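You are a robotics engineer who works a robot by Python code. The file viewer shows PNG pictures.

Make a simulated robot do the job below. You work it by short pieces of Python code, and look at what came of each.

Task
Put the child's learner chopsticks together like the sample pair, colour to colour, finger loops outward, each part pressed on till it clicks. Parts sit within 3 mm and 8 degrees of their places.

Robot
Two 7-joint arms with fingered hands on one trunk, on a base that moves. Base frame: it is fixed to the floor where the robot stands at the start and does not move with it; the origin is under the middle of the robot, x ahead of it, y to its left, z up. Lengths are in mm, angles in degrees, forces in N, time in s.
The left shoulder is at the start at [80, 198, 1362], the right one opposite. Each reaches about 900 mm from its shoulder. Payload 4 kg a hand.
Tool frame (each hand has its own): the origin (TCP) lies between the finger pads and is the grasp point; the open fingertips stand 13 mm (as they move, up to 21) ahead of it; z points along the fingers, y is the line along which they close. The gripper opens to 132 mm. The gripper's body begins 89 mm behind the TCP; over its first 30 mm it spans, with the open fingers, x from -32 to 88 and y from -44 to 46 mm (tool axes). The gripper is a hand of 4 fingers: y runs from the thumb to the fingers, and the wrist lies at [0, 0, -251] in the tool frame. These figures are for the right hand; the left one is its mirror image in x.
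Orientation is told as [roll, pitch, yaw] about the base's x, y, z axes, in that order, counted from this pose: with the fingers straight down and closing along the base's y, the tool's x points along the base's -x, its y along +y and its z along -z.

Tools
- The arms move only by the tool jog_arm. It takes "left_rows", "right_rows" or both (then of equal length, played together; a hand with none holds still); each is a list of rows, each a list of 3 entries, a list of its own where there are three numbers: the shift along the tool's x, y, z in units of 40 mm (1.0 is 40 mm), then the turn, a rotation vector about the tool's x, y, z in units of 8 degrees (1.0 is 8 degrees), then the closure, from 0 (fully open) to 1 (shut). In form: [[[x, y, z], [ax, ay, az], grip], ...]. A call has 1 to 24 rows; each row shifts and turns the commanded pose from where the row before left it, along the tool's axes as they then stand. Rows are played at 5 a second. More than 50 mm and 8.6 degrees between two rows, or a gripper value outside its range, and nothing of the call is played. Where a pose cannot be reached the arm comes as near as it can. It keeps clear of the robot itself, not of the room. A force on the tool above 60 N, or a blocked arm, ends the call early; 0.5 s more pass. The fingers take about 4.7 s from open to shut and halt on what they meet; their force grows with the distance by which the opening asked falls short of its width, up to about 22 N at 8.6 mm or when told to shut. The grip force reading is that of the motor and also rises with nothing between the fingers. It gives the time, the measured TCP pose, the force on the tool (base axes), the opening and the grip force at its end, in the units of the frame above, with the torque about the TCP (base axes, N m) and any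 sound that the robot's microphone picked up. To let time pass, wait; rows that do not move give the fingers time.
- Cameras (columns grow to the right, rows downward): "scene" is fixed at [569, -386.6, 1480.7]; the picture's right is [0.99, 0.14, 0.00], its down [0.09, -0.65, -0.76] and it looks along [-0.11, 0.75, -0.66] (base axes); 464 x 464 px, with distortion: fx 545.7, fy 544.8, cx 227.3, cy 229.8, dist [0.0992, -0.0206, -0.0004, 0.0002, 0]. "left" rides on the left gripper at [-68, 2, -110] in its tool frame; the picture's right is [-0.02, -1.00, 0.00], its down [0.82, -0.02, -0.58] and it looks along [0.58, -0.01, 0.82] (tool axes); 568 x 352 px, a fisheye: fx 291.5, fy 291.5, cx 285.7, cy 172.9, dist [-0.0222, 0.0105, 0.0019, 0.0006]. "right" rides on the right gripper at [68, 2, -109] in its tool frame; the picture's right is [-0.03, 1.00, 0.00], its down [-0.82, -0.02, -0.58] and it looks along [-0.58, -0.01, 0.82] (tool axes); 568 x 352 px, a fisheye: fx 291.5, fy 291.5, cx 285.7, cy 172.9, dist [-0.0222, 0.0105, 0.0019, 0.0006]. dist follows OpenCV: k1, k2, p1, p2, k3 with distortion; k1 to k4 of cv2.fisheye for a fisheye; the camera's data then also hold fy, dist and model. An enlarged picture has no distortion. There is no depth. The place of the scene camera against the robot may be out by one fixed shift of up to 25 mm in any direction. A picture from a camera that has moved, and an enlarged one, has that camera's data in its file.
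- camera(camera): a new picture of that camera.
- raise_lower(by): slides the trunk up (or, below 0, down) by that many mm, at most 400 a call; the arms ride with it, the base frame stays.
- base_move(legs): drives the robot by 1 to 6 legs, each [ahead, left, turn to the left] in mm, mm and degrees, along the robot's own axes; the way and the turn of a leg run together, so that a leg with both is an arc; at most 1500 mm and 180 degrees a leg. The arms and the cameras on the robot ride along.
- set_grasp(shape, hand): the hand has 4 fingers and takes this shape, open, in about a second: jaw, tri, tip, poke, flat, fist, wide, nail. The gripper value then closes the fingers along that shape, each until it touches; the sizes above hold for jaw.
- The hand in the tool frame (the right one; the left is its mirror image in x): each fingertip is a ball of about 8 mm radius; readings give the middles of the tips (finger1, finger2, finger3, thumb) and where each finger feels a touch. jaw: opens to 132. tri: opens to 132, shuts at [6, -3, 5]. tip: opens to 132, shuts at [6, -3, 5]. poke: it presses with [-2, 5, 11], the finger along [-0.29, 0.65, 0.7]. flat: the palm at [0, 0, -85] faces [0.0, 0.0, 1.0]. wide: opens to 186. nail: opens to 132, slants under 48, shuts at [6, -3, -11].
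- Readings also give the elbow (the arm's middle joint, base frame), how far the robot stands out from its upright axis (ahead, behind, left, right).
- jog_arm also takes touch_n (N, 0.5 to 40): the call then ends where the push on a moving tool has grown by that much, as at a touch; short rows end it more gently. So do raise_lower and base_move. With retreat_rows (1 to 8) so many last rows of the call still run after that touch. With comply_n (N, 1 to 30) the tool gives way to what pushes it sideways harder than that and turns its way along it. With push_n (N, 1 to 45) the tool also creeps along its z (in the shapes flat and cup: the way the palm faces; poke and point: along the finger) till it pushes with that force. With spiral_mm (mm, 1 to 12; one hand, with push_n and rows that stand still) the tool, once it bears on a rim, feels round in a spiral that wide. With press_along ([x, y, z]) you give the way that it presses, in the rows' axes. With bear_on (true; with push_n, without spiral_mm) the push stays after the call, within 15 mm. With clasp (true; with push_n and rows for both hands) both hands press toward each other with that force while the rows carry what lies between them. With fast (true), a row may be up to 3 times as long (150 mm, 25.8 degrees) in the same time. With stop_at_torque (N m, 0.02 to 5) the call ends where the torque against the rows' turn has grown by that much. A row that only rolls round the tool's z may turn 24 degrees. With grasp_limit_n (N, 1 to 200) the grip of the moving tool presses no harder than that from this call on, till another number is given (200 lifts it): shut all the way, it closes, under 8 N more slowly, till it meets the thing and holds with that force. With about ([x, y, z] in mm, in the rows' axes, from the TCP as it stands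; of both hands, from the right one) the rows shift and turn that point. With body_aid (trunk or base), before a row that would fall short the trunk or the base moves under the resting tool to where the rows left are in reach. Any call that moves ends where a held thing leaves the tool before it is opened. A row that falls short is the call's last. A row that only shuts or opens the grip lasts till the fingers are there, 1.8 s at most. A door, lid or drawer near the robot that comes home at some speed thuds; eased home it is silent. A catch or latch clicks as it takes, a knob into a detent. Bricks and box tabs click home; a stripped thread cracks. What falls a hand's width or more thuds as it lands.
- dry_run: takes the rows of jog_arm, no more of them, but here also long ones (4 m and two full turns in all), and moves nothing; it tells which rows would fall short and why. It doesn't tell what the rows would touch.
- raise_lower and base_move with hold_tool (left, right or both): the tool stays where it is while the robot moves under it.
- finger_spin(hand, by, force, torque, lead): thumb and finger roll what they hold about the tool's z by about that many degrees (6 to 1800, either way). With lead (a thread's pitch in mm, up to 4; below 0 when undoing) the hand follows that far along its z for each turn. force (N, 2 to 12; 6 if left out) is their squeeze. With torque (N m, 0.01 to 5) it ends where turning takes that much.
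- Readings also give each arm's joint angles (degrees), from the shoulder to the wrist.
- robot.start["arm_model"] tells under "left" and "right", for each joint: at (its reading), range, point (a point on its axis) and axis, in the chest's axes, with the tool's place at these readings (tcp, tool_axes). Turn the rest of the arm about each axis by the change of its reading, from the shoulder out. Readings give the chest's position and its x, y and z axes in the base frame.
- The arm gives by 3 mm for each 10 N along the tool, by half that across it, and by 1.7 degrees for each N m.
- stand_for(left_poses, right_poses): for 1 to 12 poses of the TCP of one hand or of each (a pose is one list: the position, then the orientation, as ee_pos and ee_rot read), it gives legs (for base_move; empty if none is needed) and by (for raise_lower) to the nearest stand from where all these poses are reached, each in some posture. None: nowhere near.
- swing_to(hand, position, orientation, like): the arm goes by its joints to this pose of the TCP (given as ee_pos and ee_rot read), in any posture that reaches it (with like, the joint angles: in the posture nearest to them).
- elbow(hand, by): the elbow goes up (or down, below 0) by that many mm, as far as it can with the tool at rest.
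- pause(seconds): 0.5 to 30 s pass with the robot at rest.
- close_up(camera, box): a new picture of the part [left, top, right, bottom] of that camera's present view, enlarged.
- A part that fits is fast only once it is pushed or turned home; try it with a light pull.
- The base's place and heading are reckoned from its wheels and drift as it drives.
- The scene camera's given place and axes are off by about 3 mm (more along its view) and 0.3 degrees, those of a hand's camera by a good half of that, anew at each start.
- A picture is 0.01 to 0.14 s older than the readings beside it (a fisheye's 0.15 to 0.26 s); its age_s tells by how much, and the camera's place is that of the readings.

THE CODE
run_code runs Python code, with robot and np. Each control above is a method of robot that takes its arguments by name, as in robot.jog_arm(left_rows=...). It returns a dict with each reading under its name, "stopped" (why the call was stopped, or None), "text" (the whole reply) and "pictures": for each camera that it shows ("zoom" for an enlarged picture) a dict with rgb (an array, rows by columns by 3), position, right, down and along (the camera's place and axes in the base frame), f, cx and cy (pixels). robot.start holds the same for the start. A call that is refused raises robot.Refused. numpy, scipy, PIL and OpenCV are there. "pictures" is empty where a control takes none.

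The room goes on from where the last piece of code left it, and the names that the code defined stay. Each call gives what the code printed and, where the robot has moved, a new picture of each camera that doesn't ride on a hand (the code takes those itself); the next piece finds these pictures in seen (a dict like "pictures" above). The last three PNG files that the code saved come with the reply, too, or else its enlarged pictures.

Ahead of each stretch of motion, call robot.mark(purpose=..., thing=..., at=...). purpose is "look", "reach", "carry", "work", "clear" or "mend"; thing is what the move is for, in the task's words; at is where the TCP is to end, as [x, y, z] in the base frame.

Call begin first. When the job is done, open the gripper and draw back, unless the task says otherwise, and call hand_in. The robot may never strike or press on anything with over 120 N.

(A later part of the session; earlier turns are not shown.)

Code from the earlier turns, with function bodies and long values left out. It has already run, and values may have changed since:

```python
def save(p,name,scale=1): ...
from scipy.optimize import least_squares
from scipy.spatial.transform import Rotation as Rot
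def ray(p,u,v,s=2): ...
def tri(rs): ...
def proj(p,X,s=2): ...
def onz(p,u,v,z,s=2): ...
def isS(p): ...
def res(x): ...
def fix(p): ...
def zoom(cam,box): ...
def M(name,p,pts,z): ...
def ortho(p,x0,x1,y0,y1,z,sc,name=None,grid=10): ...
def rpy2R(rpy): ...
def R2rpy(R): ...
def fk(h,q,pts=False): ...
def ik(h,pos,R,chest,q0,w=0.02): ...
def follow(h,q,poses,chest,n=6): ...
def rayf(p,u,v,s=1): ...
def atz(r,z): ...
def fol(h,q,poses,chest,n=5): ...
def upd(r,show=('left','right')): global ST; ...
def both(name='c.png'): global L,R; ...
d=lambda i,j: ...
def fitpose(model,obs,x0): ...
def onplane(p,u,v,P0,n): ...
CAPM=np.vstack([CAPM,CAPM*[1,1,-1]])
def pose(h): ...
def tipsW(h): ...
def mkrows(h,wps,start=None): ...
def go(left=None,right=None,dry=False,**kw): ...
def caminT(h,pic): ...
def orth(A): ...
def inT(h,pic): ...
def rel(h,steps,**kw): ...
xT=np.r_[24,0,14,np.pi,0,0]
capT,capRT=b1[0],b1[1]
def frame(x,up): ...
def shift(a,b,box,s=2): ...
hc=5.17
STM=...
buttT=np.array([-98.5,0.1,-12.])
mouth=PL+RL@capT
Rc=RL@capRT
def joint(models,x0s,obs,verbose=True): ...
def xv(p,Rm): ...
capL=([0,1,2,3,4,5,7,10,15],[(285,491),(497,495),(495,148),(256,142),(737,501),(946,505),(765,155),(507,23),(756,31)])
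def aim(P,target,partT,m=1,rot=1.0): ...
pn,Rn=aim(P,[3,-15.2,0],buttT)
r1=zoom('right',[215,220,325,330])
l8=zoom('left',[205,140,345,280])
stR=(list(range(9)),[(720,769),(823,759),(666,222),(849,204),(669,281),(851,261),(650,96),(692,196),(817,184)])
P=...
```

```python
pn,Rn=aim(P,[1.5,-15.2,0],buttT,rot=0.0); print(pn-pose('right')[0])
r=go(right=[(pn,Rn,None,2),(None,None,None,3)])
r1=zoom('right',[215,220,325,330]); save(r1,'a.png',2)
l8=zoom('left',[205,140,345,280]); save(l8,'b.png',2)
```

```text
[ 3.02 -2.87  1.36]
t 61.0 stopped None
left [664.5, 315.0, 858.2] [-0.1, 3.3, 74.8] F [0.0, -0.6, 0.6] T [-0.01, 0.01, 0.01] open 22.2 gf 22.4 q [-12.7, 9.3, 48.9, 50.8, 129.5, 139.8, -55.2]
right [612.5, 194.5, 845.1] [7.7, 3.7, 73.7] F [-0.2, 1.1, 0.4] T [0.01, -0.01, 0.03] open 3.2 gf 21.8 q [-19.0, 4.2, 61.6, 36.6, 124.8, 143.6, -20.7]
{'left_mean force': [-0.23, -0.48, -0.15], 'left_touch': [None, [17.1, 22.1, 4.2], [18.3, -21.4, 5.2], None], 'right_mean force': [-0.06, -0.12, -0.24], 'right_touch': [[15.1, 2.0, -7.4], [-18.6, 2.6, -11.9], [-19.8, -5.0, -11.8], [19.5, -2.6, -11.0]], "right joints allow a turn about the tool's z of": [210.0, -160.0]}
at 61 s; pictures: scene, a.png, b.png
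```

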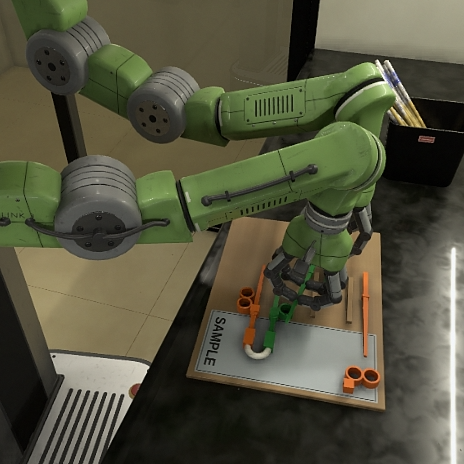

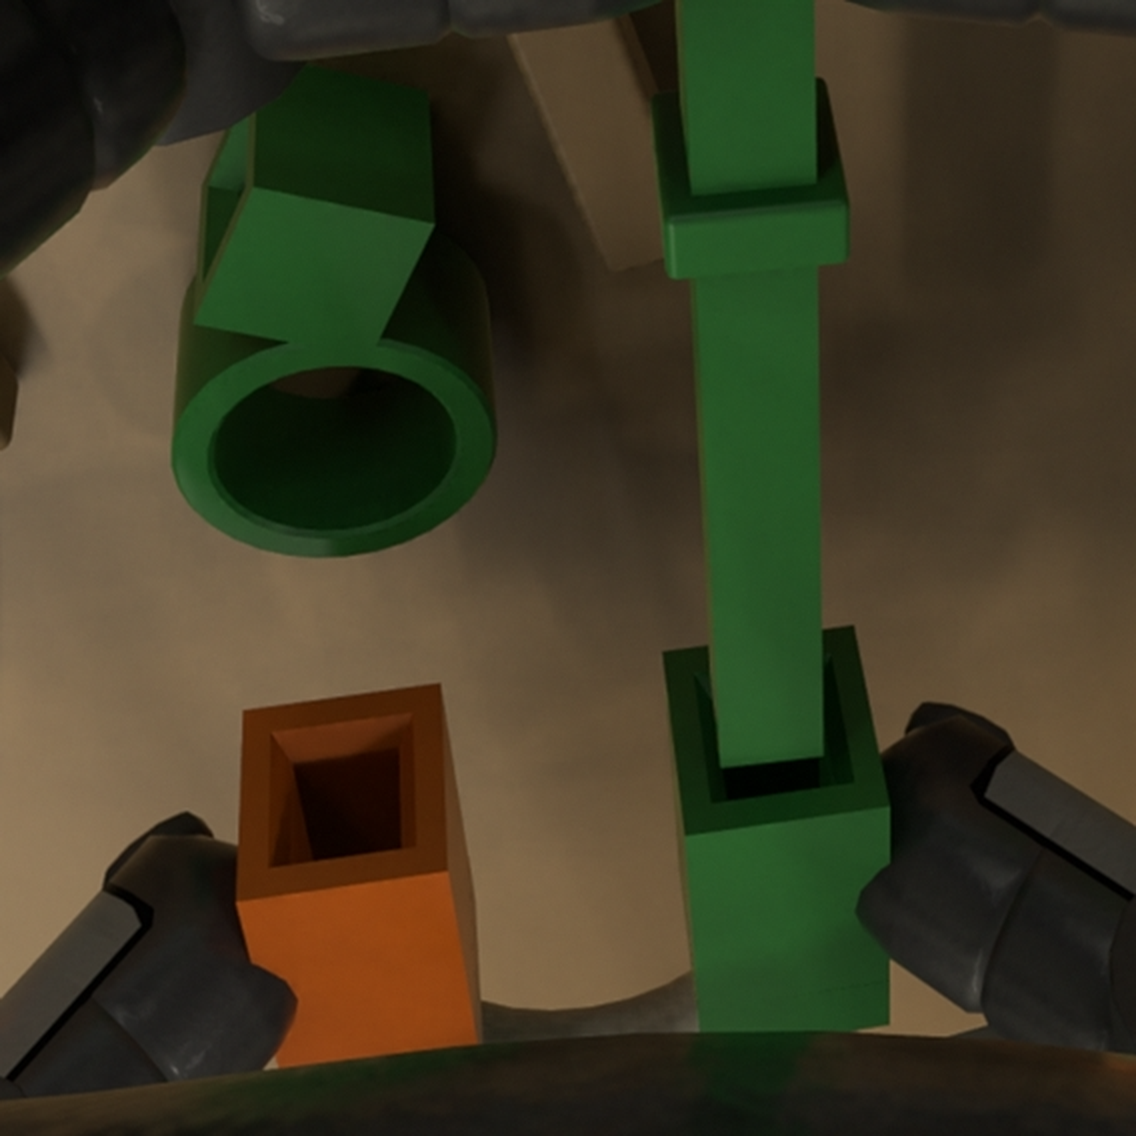

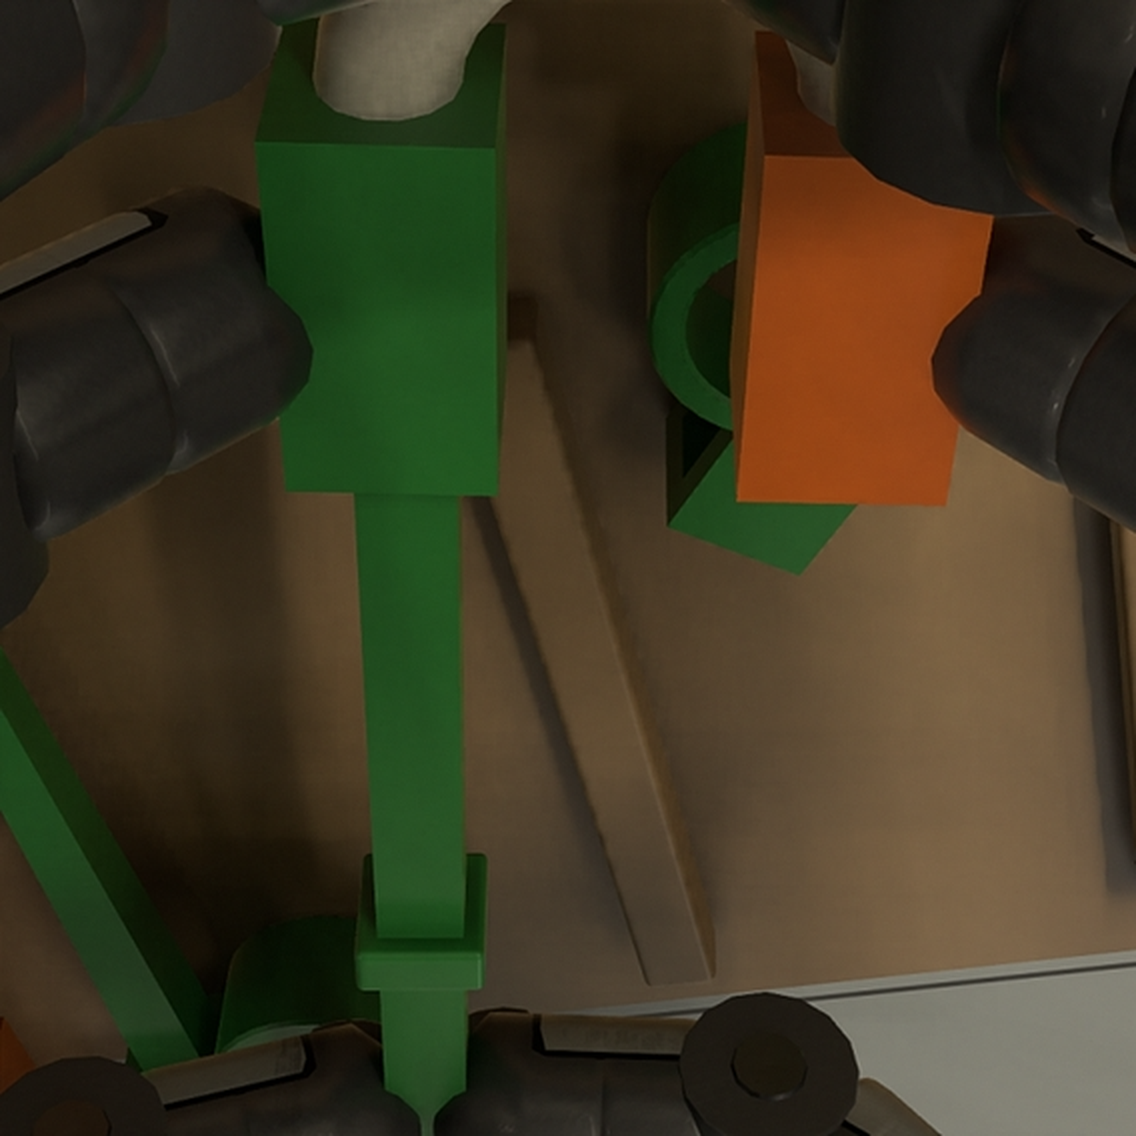

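```python
stR=(list(range(9)),[(721,767),(823,756),(666,221),(849,202),(669,279),(851,259),(650,94),(692,194),(817,182)])
P=joint([CAPM,STM],[xv(*P[0]),xv(*P[1])],[
 (l8,'L',0,*capL),
 (l8,'L',1,[2,3,4,5,11],[(484,990),(357,989),(484,954),(356,952),(488,853)]),
 (r1,'R',0,[0,1,4,5,8,9,12,13,3],[(889,806),(685,835),(447,871),(237,902),(854,625),(662,652),(440,683),(244,711),(890,1024)]),
 (r1,'R',1,*stR)])
e=P[0][1].T@(P[1][0]-P[0][0])
if abs(e[1]+15.2)<1.2 and abs(e[2])<1.5:
    Rc=P[0][1]
    robot.mark(purpose='work',thing='green chopstick into the green socket',at=(pose('right')[0]+Rc@[-25,0,0]).tolist())
    r=go(right=rel('right',[(Rc@[-2,-15.2-e[1],-e[2]],None,None,1),(Rc@[-16,0,0],None,None,6),([0,0,0],None,None,3)]),touch_n=4)
    r1=zoom('right',[215,220,325,330]); save(r1,'a.png',2)
    l8=zoom('left',[205,140,345,280]); save(l8,'b.png',2)
```

```text
rms 0.82 max 2.4 cam [-1.69 -0.35  0.17]
cap [653.02 286.21 849.94] [  -0.31   -1.26 -105.9 ]
rel [  1.11 -14.65   0.62] [-0.74 -0.12 -0.4 ]
t 62.8 stopped stopped in row 6 (right hand): the force on the tool changed by as much as was asked; the commanded pose now lies on the row's line, as far along as the tool got
left [665.0, 315.5, 858.5] [-0.1, 3.4, 74.8] F [-0.6, -2.3, 1.1] T [-0.02, -0.02, 0.0] open 22.2 gf 22.0 q [-12.6, 9.4, 48.9, 50.7, 129.6, 139.8, -55.3]
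right [615.2, 205.5, 845.1] [7.7, 3.7, 73.8] F [0.6, 1.1, -0.2] T [-0.04, 0.0, -0.02] open 3.2 gf 22.3 q [-20.2, 6.6, 59.3, 36.2, 125.5, 143.0, -19.0]
{'left_touch': [None, [18.5, 22.3, 4.3], [18.0, -21.5, 5.0], None], 'right_touch': [[16.1, 1.9, -8.3], [-17.8, 2.5, -12.2], [-19.0, -3.5, -10.9], [19.8, -3.2, -11.3]], "right joints allow a turn about the tool's z of": [200.0, -160.0], 'stopped in row 6 (right hand)': "the force on the tool changed by as much as was asked; the commanded pose now lies on the row's line, as far along as the tool got"}
at 63 s; pictures: scene, a.png, b.png
```

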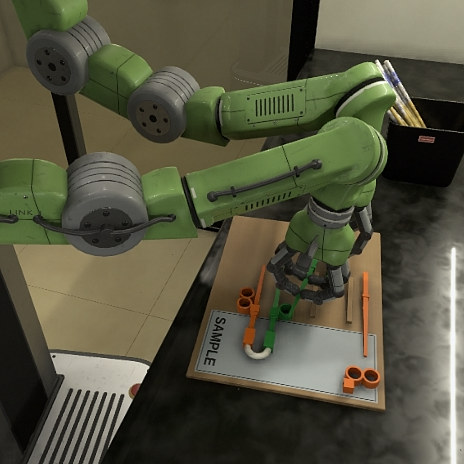

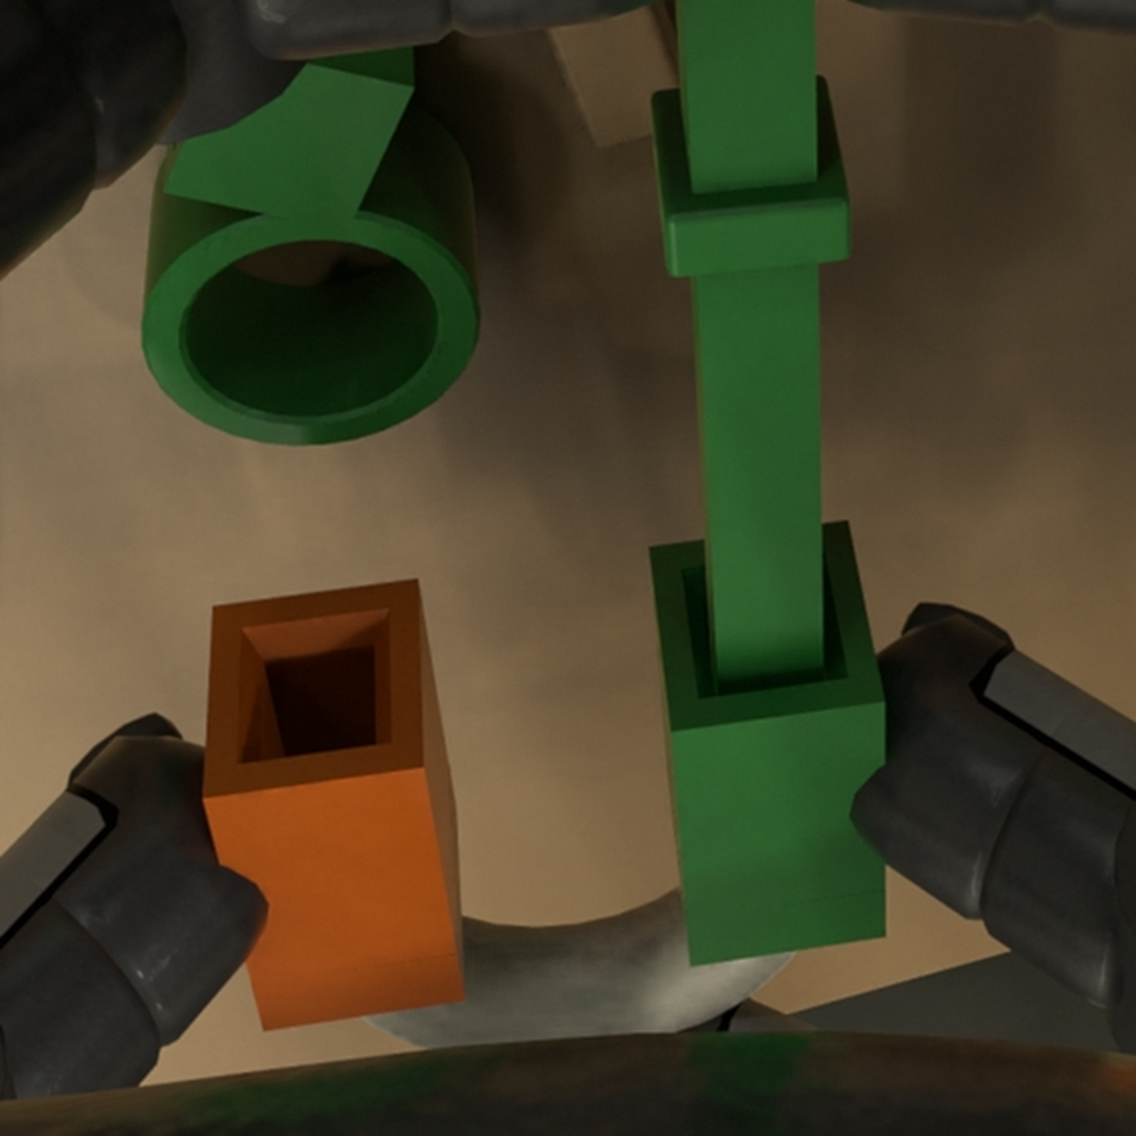

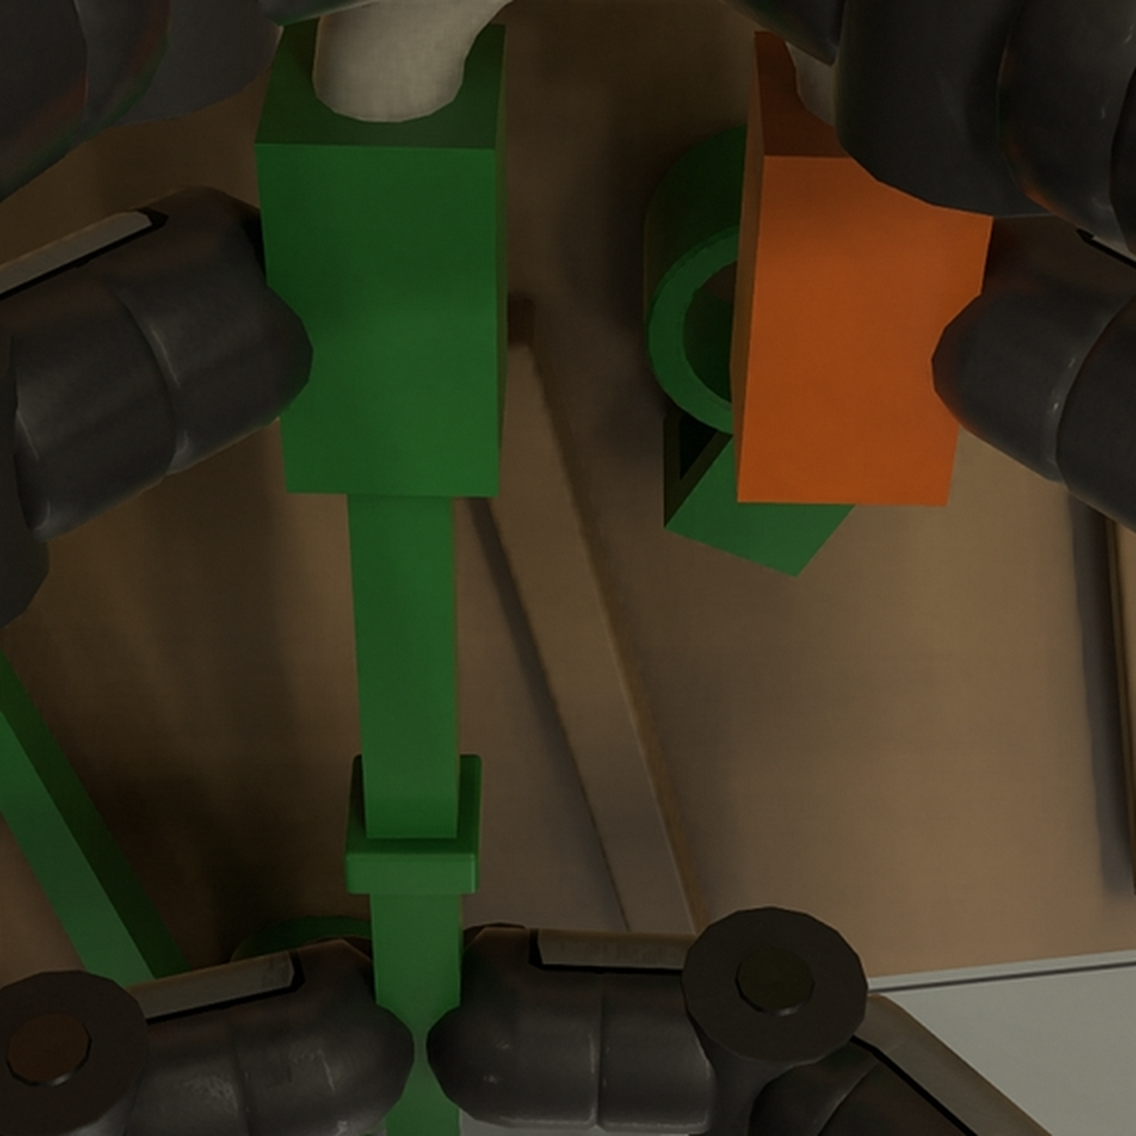

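```python
r=go(right=rel('right',[(Rc@[-14,0,0],None,None,9),([0,0,0],None,None,3)]),touch_n=16)
r1=zoom('right',[215,220,325,330]); save(r1,'a.png',2)
l8=zoom('left',[205,140,345,280]); save(l8,'b.png',2)
```

```text
t 65.3 stopped None
left [666.9, 319.4, 857.8] [-0.3, 2.9, 74.7] F [2.3, 6.4, -0.2] T [0.01, -0.05, -0.09] open 22.2 gf 22.5 q [-12.4, 9.4, 48.9, 50.7, 129.3, 139.6, -55.7]
right [618.9, 213.6, 844.4] [7.7, 3.7, 73.6] F [-1.2, -7.2, 0.1] T [0.06, -0.02, -0.02] open 2.8 gf 22.0 q [-21.1, 8.4, 57.6, 36.0, 126.0, 142.4, -17.6]
{'left_mean force': [1.97, 6.62, -0.54], 'left_touch': [[-15.5, 2.6, 6.0], [19.5, 22.1, 3.9], [17.7, -21.9, 5.0], None], 'right_mean force': [-1.84, -6.71, 0.03], 'right_touch': [[15.3, 2.2, -8.2], [-17.8, 3.0, -12.4], [-18.0, -3.8, -12.4], [18.6, -2.8, -10.6]], "right joints allow a turn about the tool's z of": [200.0, -160.0]}
at 65 s; pictures: scene, a.png, b.png
```

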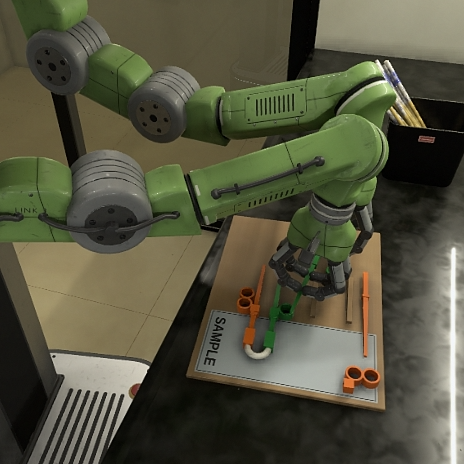

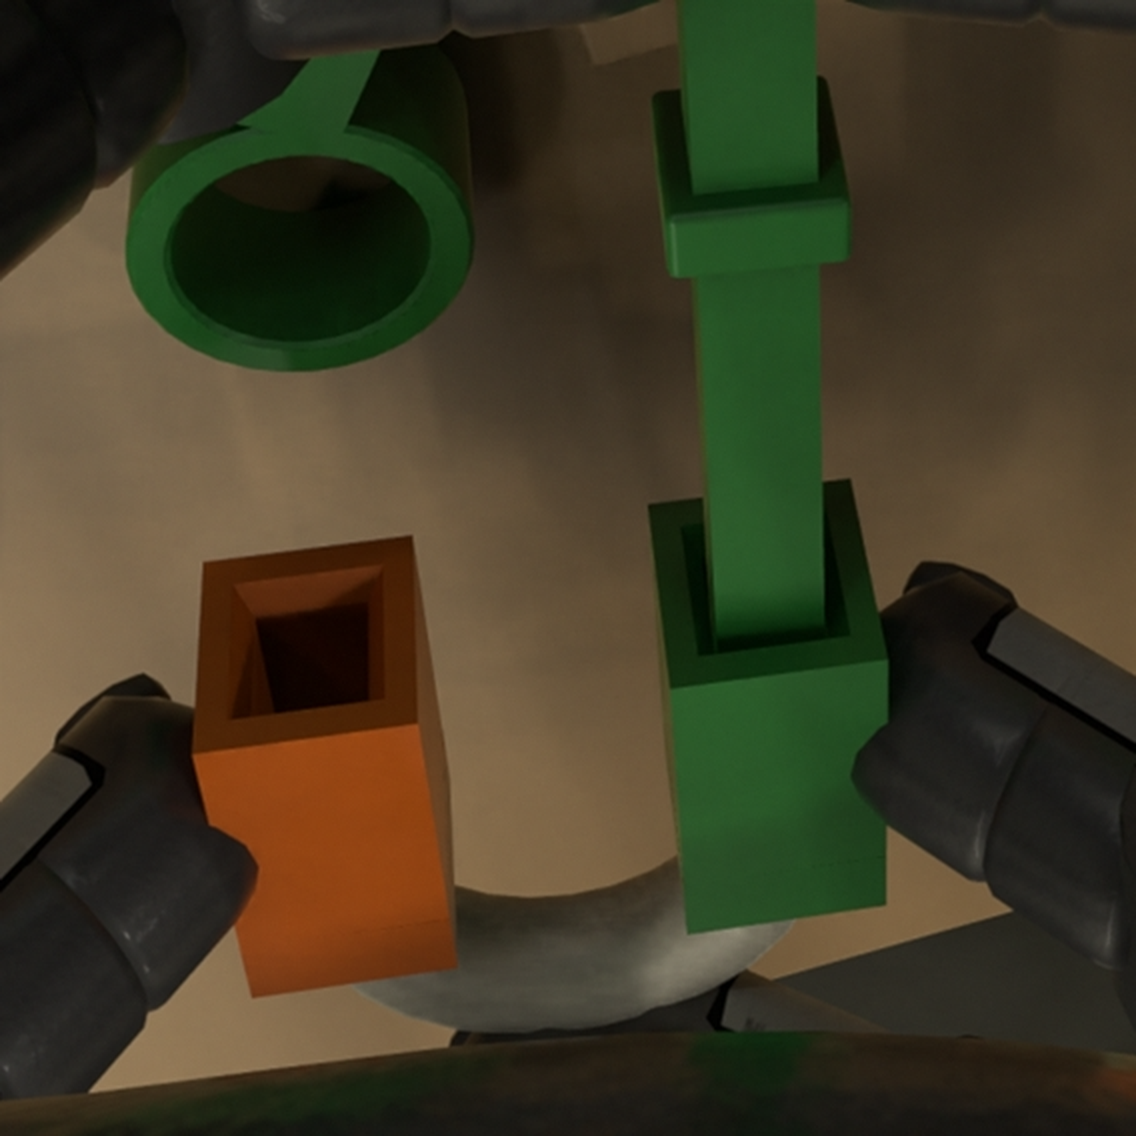

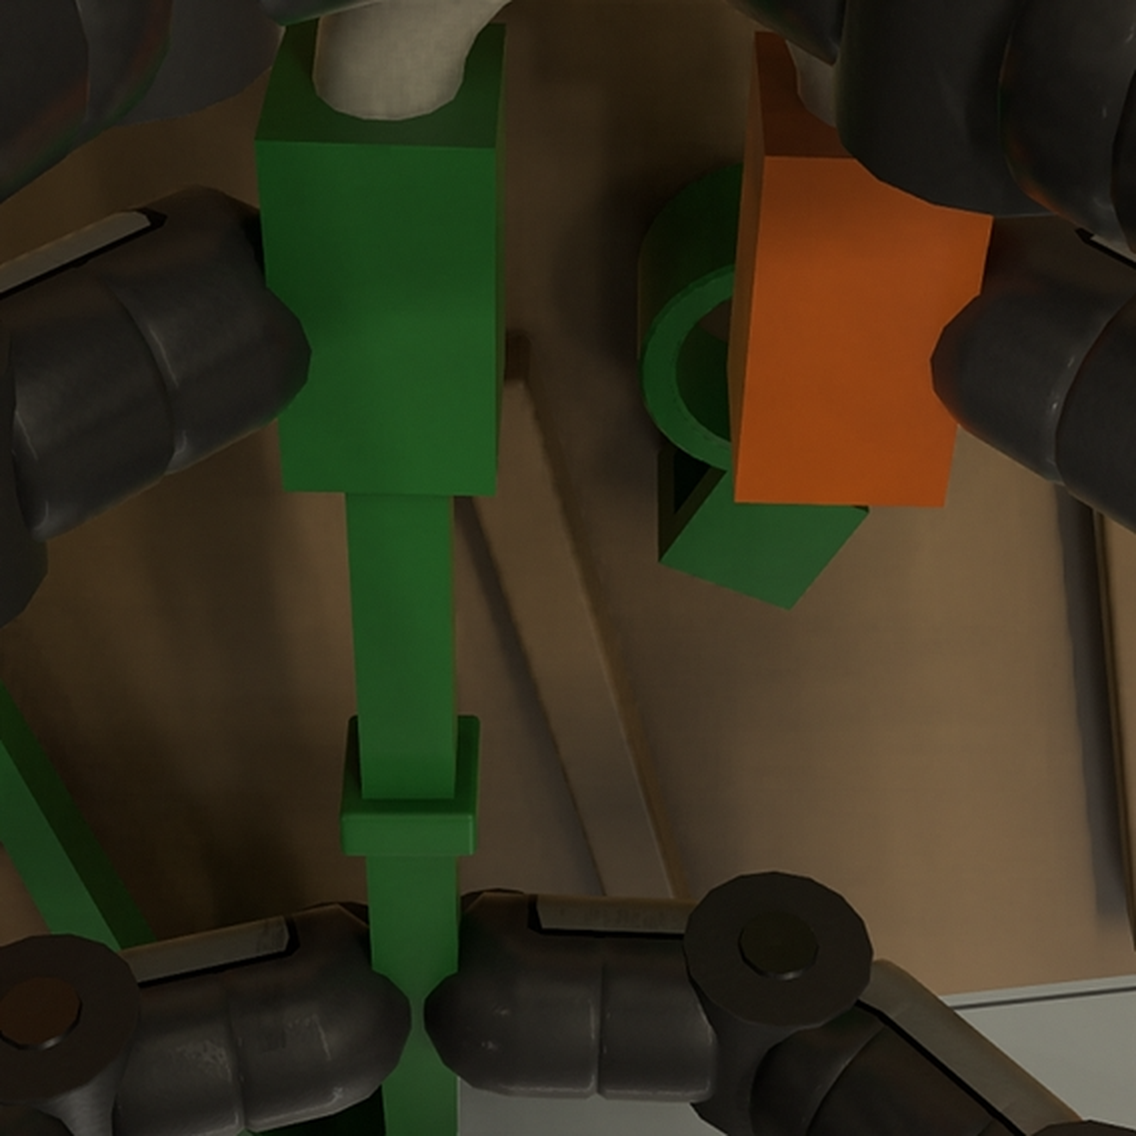

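```python
def depthL(pic,uvs):
    "collar's rear top edge -> insertion depth, from the left camera (cap fixed in the left hand)"
    q=inT('left',pic); X=np.mean([capRT.T@(onplane(q,u,v,capT+capRT[:,2]*hc,capRT[:,2])-capT) for u,v in uvs],0); return (52-X[0]).round(1),X.round(1)
a=fitpose(CAPM,[(inT('left',l8),*capL)],xT); print(a[0],a[2],a[3]); capT,capRT=a[0],a[1]
print(depthL(l8,[(484,954),(356,952)]),depthL(l8,[(477,854),(346,852)]),depthL(l8,[(475,815),(341,813)]))
w_=rel('right',[(Rc@[-13,0,0],None,None,8),([0,0,0],None,None,3)])
print(robot.dry_run(right_rows=mkrows('right',rel('right',[(Rc@[-30,0,0],None,None,15)])))['text'])
r=go(right=w_,touch_n=12)
r1=zoom('right',[215,220,325,330]); save(r1,'a.png',2)
l8=zoom('left',[205,140,345,280]); save(l8,'b.png',2)
```

```text
[30.38  0.1  10.42] [179.37  -2.1    0.84] 0.5356552615871931
(np.float64(-2.0), array([ 54. , -14.8,   5.2])) (np.float64(11.1), array([ 40.9, -15.2,   5.2])) (np.float64(15.9), array([ 36.1, -15.3,   5.2]))
every row is in reach
right fingertips at the last pose, as now bent (base frame): [[617.0, 231.0, 859.0], [627.0, 266.0, 856.0], [643.0, 261.0, 854.0], [633.0, 227.0, 856.0]]
t 68.7 stopped None
left [667.7, 321.6, 858.0] [-0.4, 2.5, 74.6] F [6.4, 14.9, -1.4] T [0.1, -0.06, -0.17] open 22.2 gf 22.1 q [-12.2, 9.4, 49.0, 50.6, 129.1, 139.4, -55.9]
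right [623.1, 223.8, 842.9] [7.5, 3.6, 73.7] F [-5.9, -14.8, 1.1] T [0.23, -0.09, 0.05] open 2.5 gf 21.9 q [-21.9, 10.9, 54.9, 35.7, 127.1, 141.3, -15.8]
{'left_mean force': [6.12, 15.17, -1.06], 'left_touch': [[-14.9, 3.2, 6.4], [18.0, 22.1, 3.1], [18.2, -22.2, 5.5], None], 'right_mean force': [-5.53, -15.07, 0.6], 'right_touch': [[14.9, 2.5, -7.3], [-18.4, 4.4, -11.3], [-17.6, -4.1, -11.9], [19.2, -3.3, -9.8]], "right joints allow a turn about the tool's z of": [200.0, 0.0], 'heard': 'snap'}
at 69 s; pictures: scene, a.png, b.png
```

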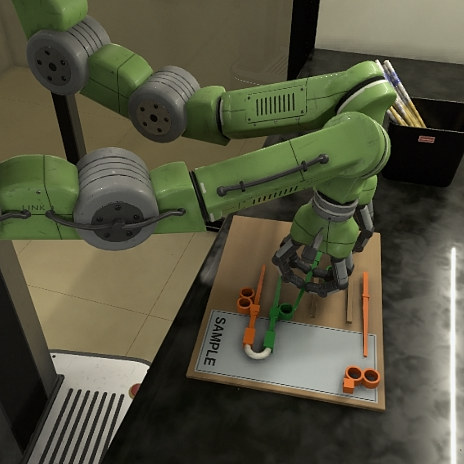

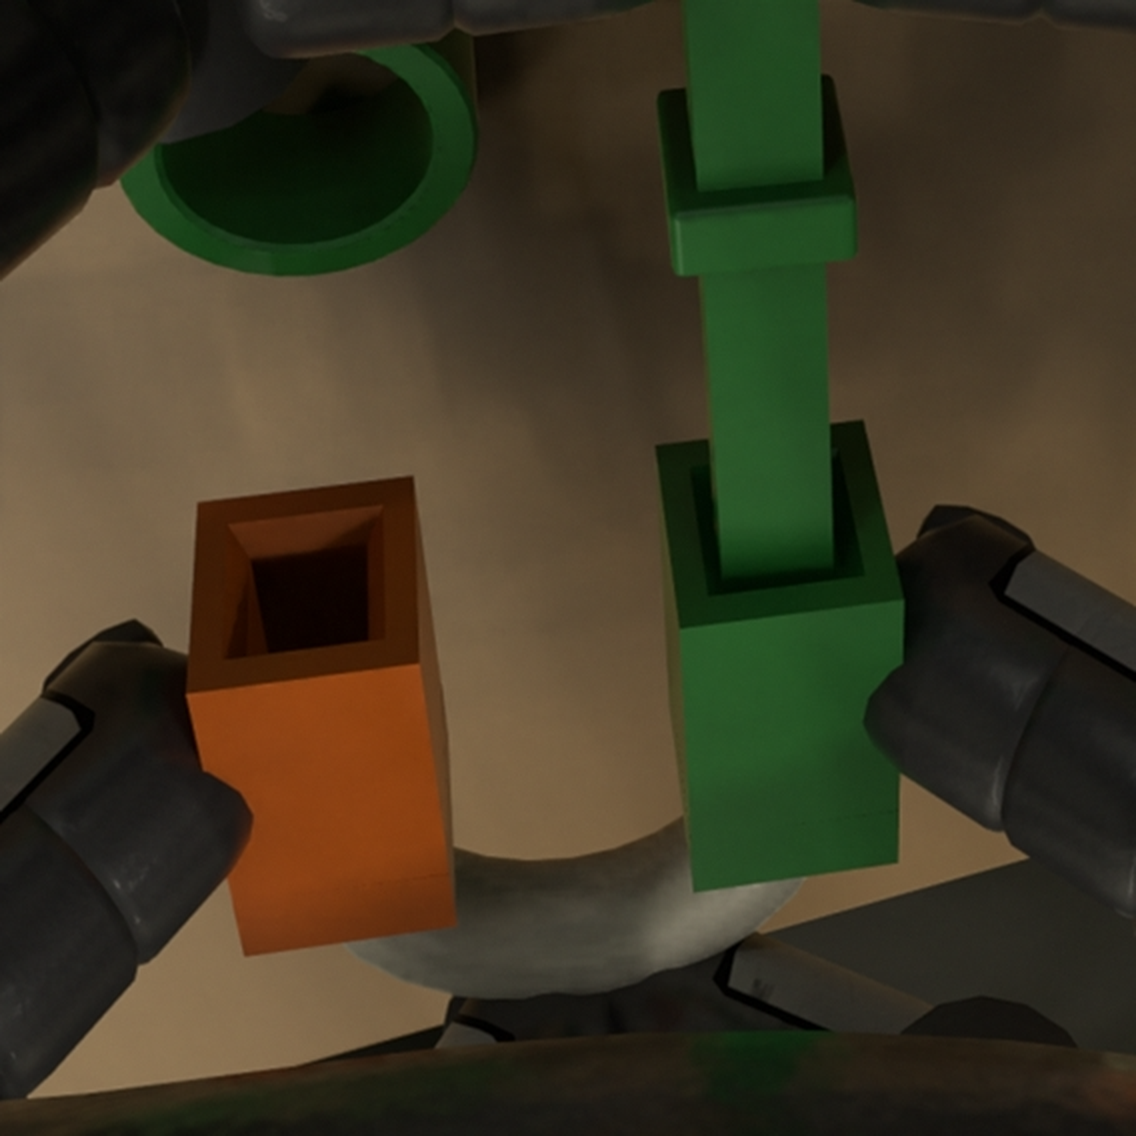

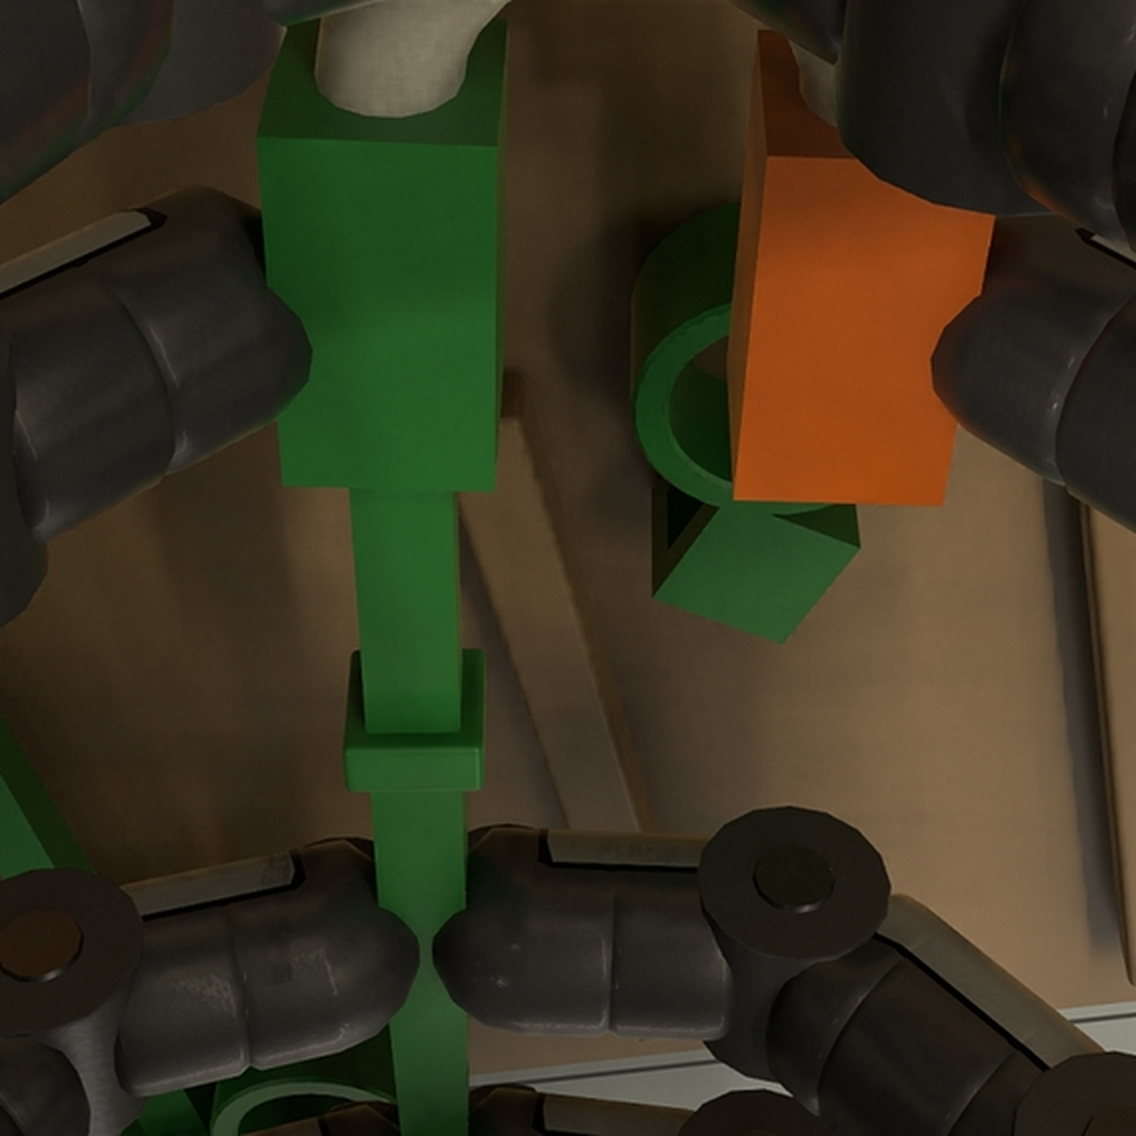

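```python
print(depthL(l8,[(482,749),(344,747)]))
robot.mark(purpose='work',thing='green chopstick (light pull)',at=(pose('right')[0]+Rc@[6,0,0]).tolist())
r=go(right=rel('right',[(Rc@[14,0,0],None,None,7),([0,0,0],None,None,3)]),touch_n=21)
l8=zoom('left',[205,140,345,280]); save(l8,'b.png',2)
so=zoom('scene',[320,262,400,372]); save(so,'a.png',2)
```

```text
(np.float64(23.7), array([ 28.3, -14.7,   5.2]))
t 70.9 stopped None
left [664.6, 314.1, 858.2] [-0.3, 3.4, 74.9] F [-1.1, -3.7, 0.1] T [-0.01, 0.01, 0.04] open 22.2 gf 21.7 q [-12.7, 9.4, 48.9, 50.8, 129.6, 139.9, -55.2]
right [620.6, 215.3, 845.9] [7.6, 3.7, 73.8] F [0.0, 4.2, -0.4] T [0.0, 0.01, 0.1] open 2.5 gf 21.9 q [-21.1, 9.0, 57.1, 35.9, 126.0, 142.4, -17.7]
{'left_mean force': [-0.2, -4.28, -0.01], 'left_touch': [None, [18.2, 22.3, 3.7], [17.5, -21.1, 4.9], None], 'right_mean force': [0.46, 4.29, -0.47], 'right_touch': [[15.1, 1.9, -7.0], [-17.6, 3.2, -11.8], [-17.6, -4.1, -11.7], [19.0, -2.7, -11.0]], "right joints allow a turn about the tool's z of": [200.0, -160.0]}
at 71 s; pictures: scene, b.png, a.png
```

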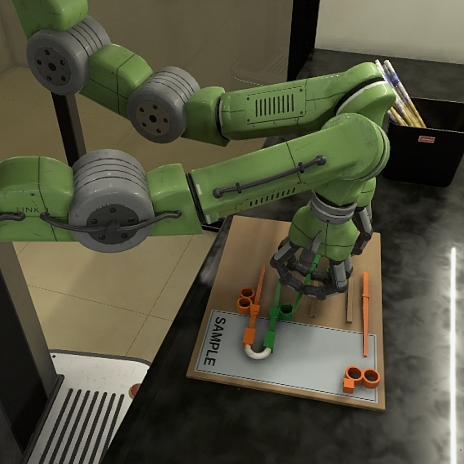

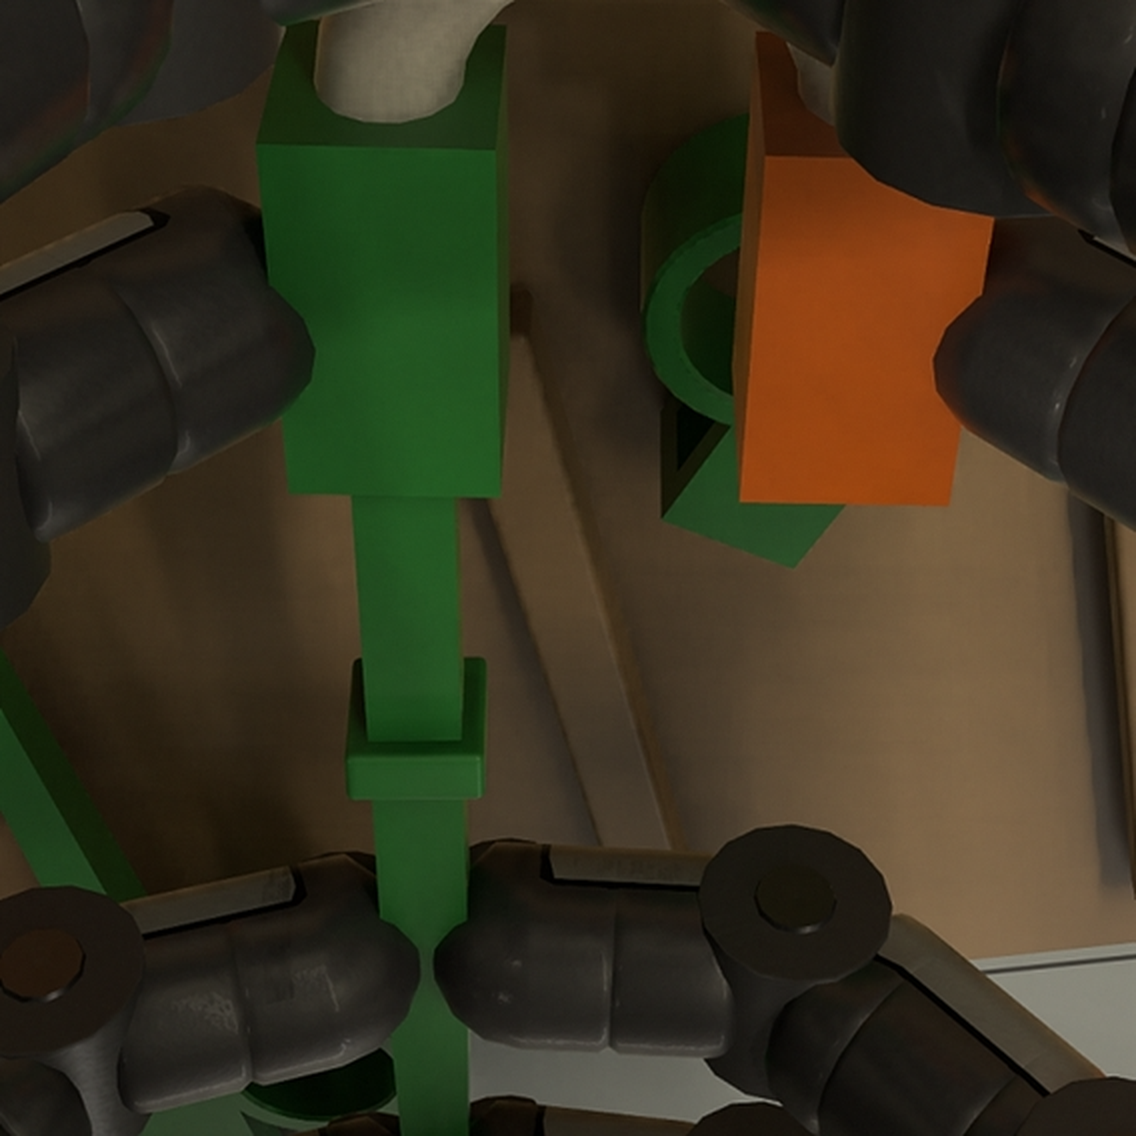

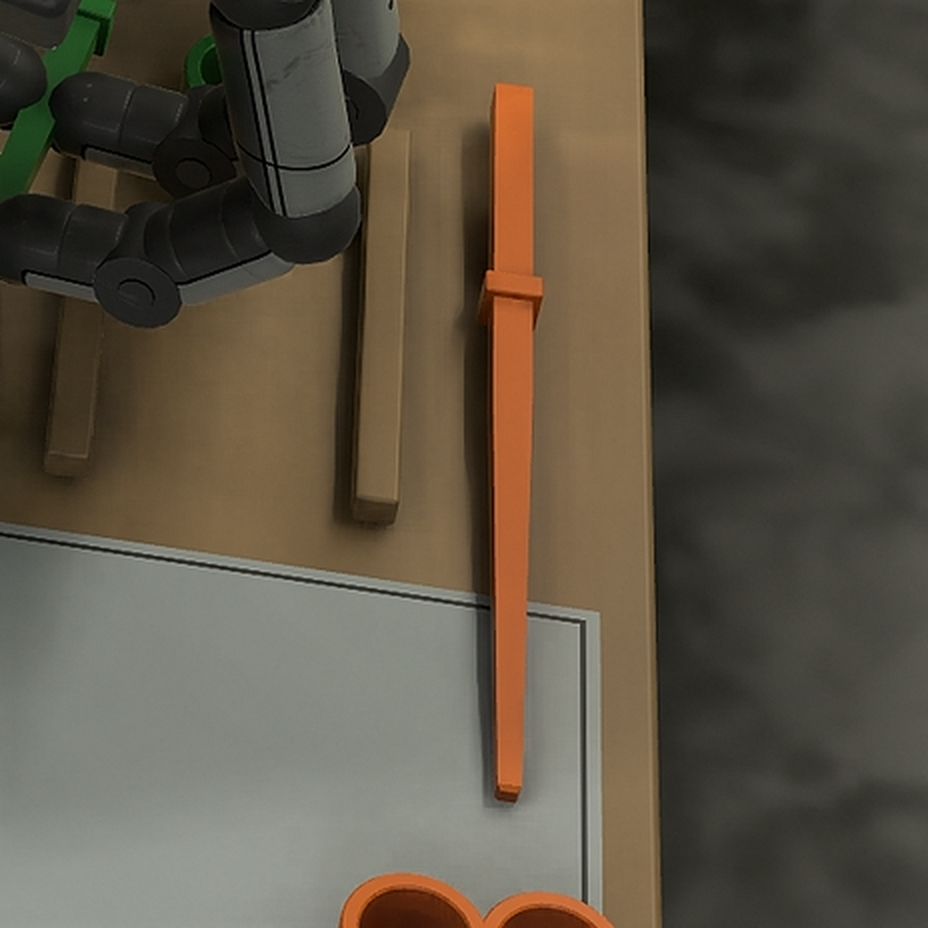

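```python
robot.mark(purpose='clear',thing='green chopstick',at=[625,208,868])
r=go(right=rel('right',[(Rc@[-3,0,0],None,1.0,2),([0,0,0],None,0.885,1)]))
robot.mark(purpose='reach',thing='orange chopstick',at=[713,144,828])
r=go(right=[([623,213,864],None,None,2),([680,165,862],[2,1,83],None,4),([713,144,828],[0,0,87.2],None,4),(None,None,None,3)])
both()
o1=zoom('right',[190,60,410,280]); save(o1,'a.png',2)
l8=zoom('left',[205,140,345,280]); save(l8,'b.png',2)
```

```text
t 72.6 stopped None
left [666.1, 315.4, 858.3] [-0.1, 3.2, 74.8] F [0.6, -1.1, -0.2] T [0.05, -0.03, 0.0] open 22.2 gf 21.8 q [-12.6, 9.4, 48.9, 50.7, 129.5, 139.8, -55.4]
right [621.2, 216.9, 843.8] [7.7, 3.7, 73.7] F [0.4, -0.5, 0.2] T [0.0, 0.03, 0.01] open 14.8 gf 0.0 q [-21.3, 9.4, 56.6, 35.8, 126.2, 142.2, -17.3]
{'left_touch': [None, [18.4, 21.7, 3.4], [18.9, -21.6, 4.6], None], "right joints allow a turn about the tool's z of": [200.0, -160.0]}
t 75.3 stopped None
left [666.0, 315.3, 858.4] [-0.1, 3.2, 74.8] F [-0.5, 0.0, -0.3] T [0.02, 0.02, -0.02] open 22.2 gf 22.0 q [-12.6, 9.3, 49.0, 50.8, 129.5, 139.8, -55.4]
right [712.9, 144.0, 829.8] [0.1, 0.3, 86.9] F [0.0, -0.4, 0.3] T [0.0, -0.04, -0.01] open 14.9 gf 0.1 q [-11.3, 20.6, 43.9, 34.6, 137.0, 123.0, -28.3]
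{'left_mean force': [0.09, 0.25, -0.28], 'left_touch': [None, [18.0, 22.4, 4.2], [17.6, -22.1, 4.9], None], 'right_mean force': [0.18, -0.17, 0.04], "right joints allow a turn about the tool's z of": [210.0, -150.0]}
at 75 s; pictures: scene, c.png, a.png, b.png
```

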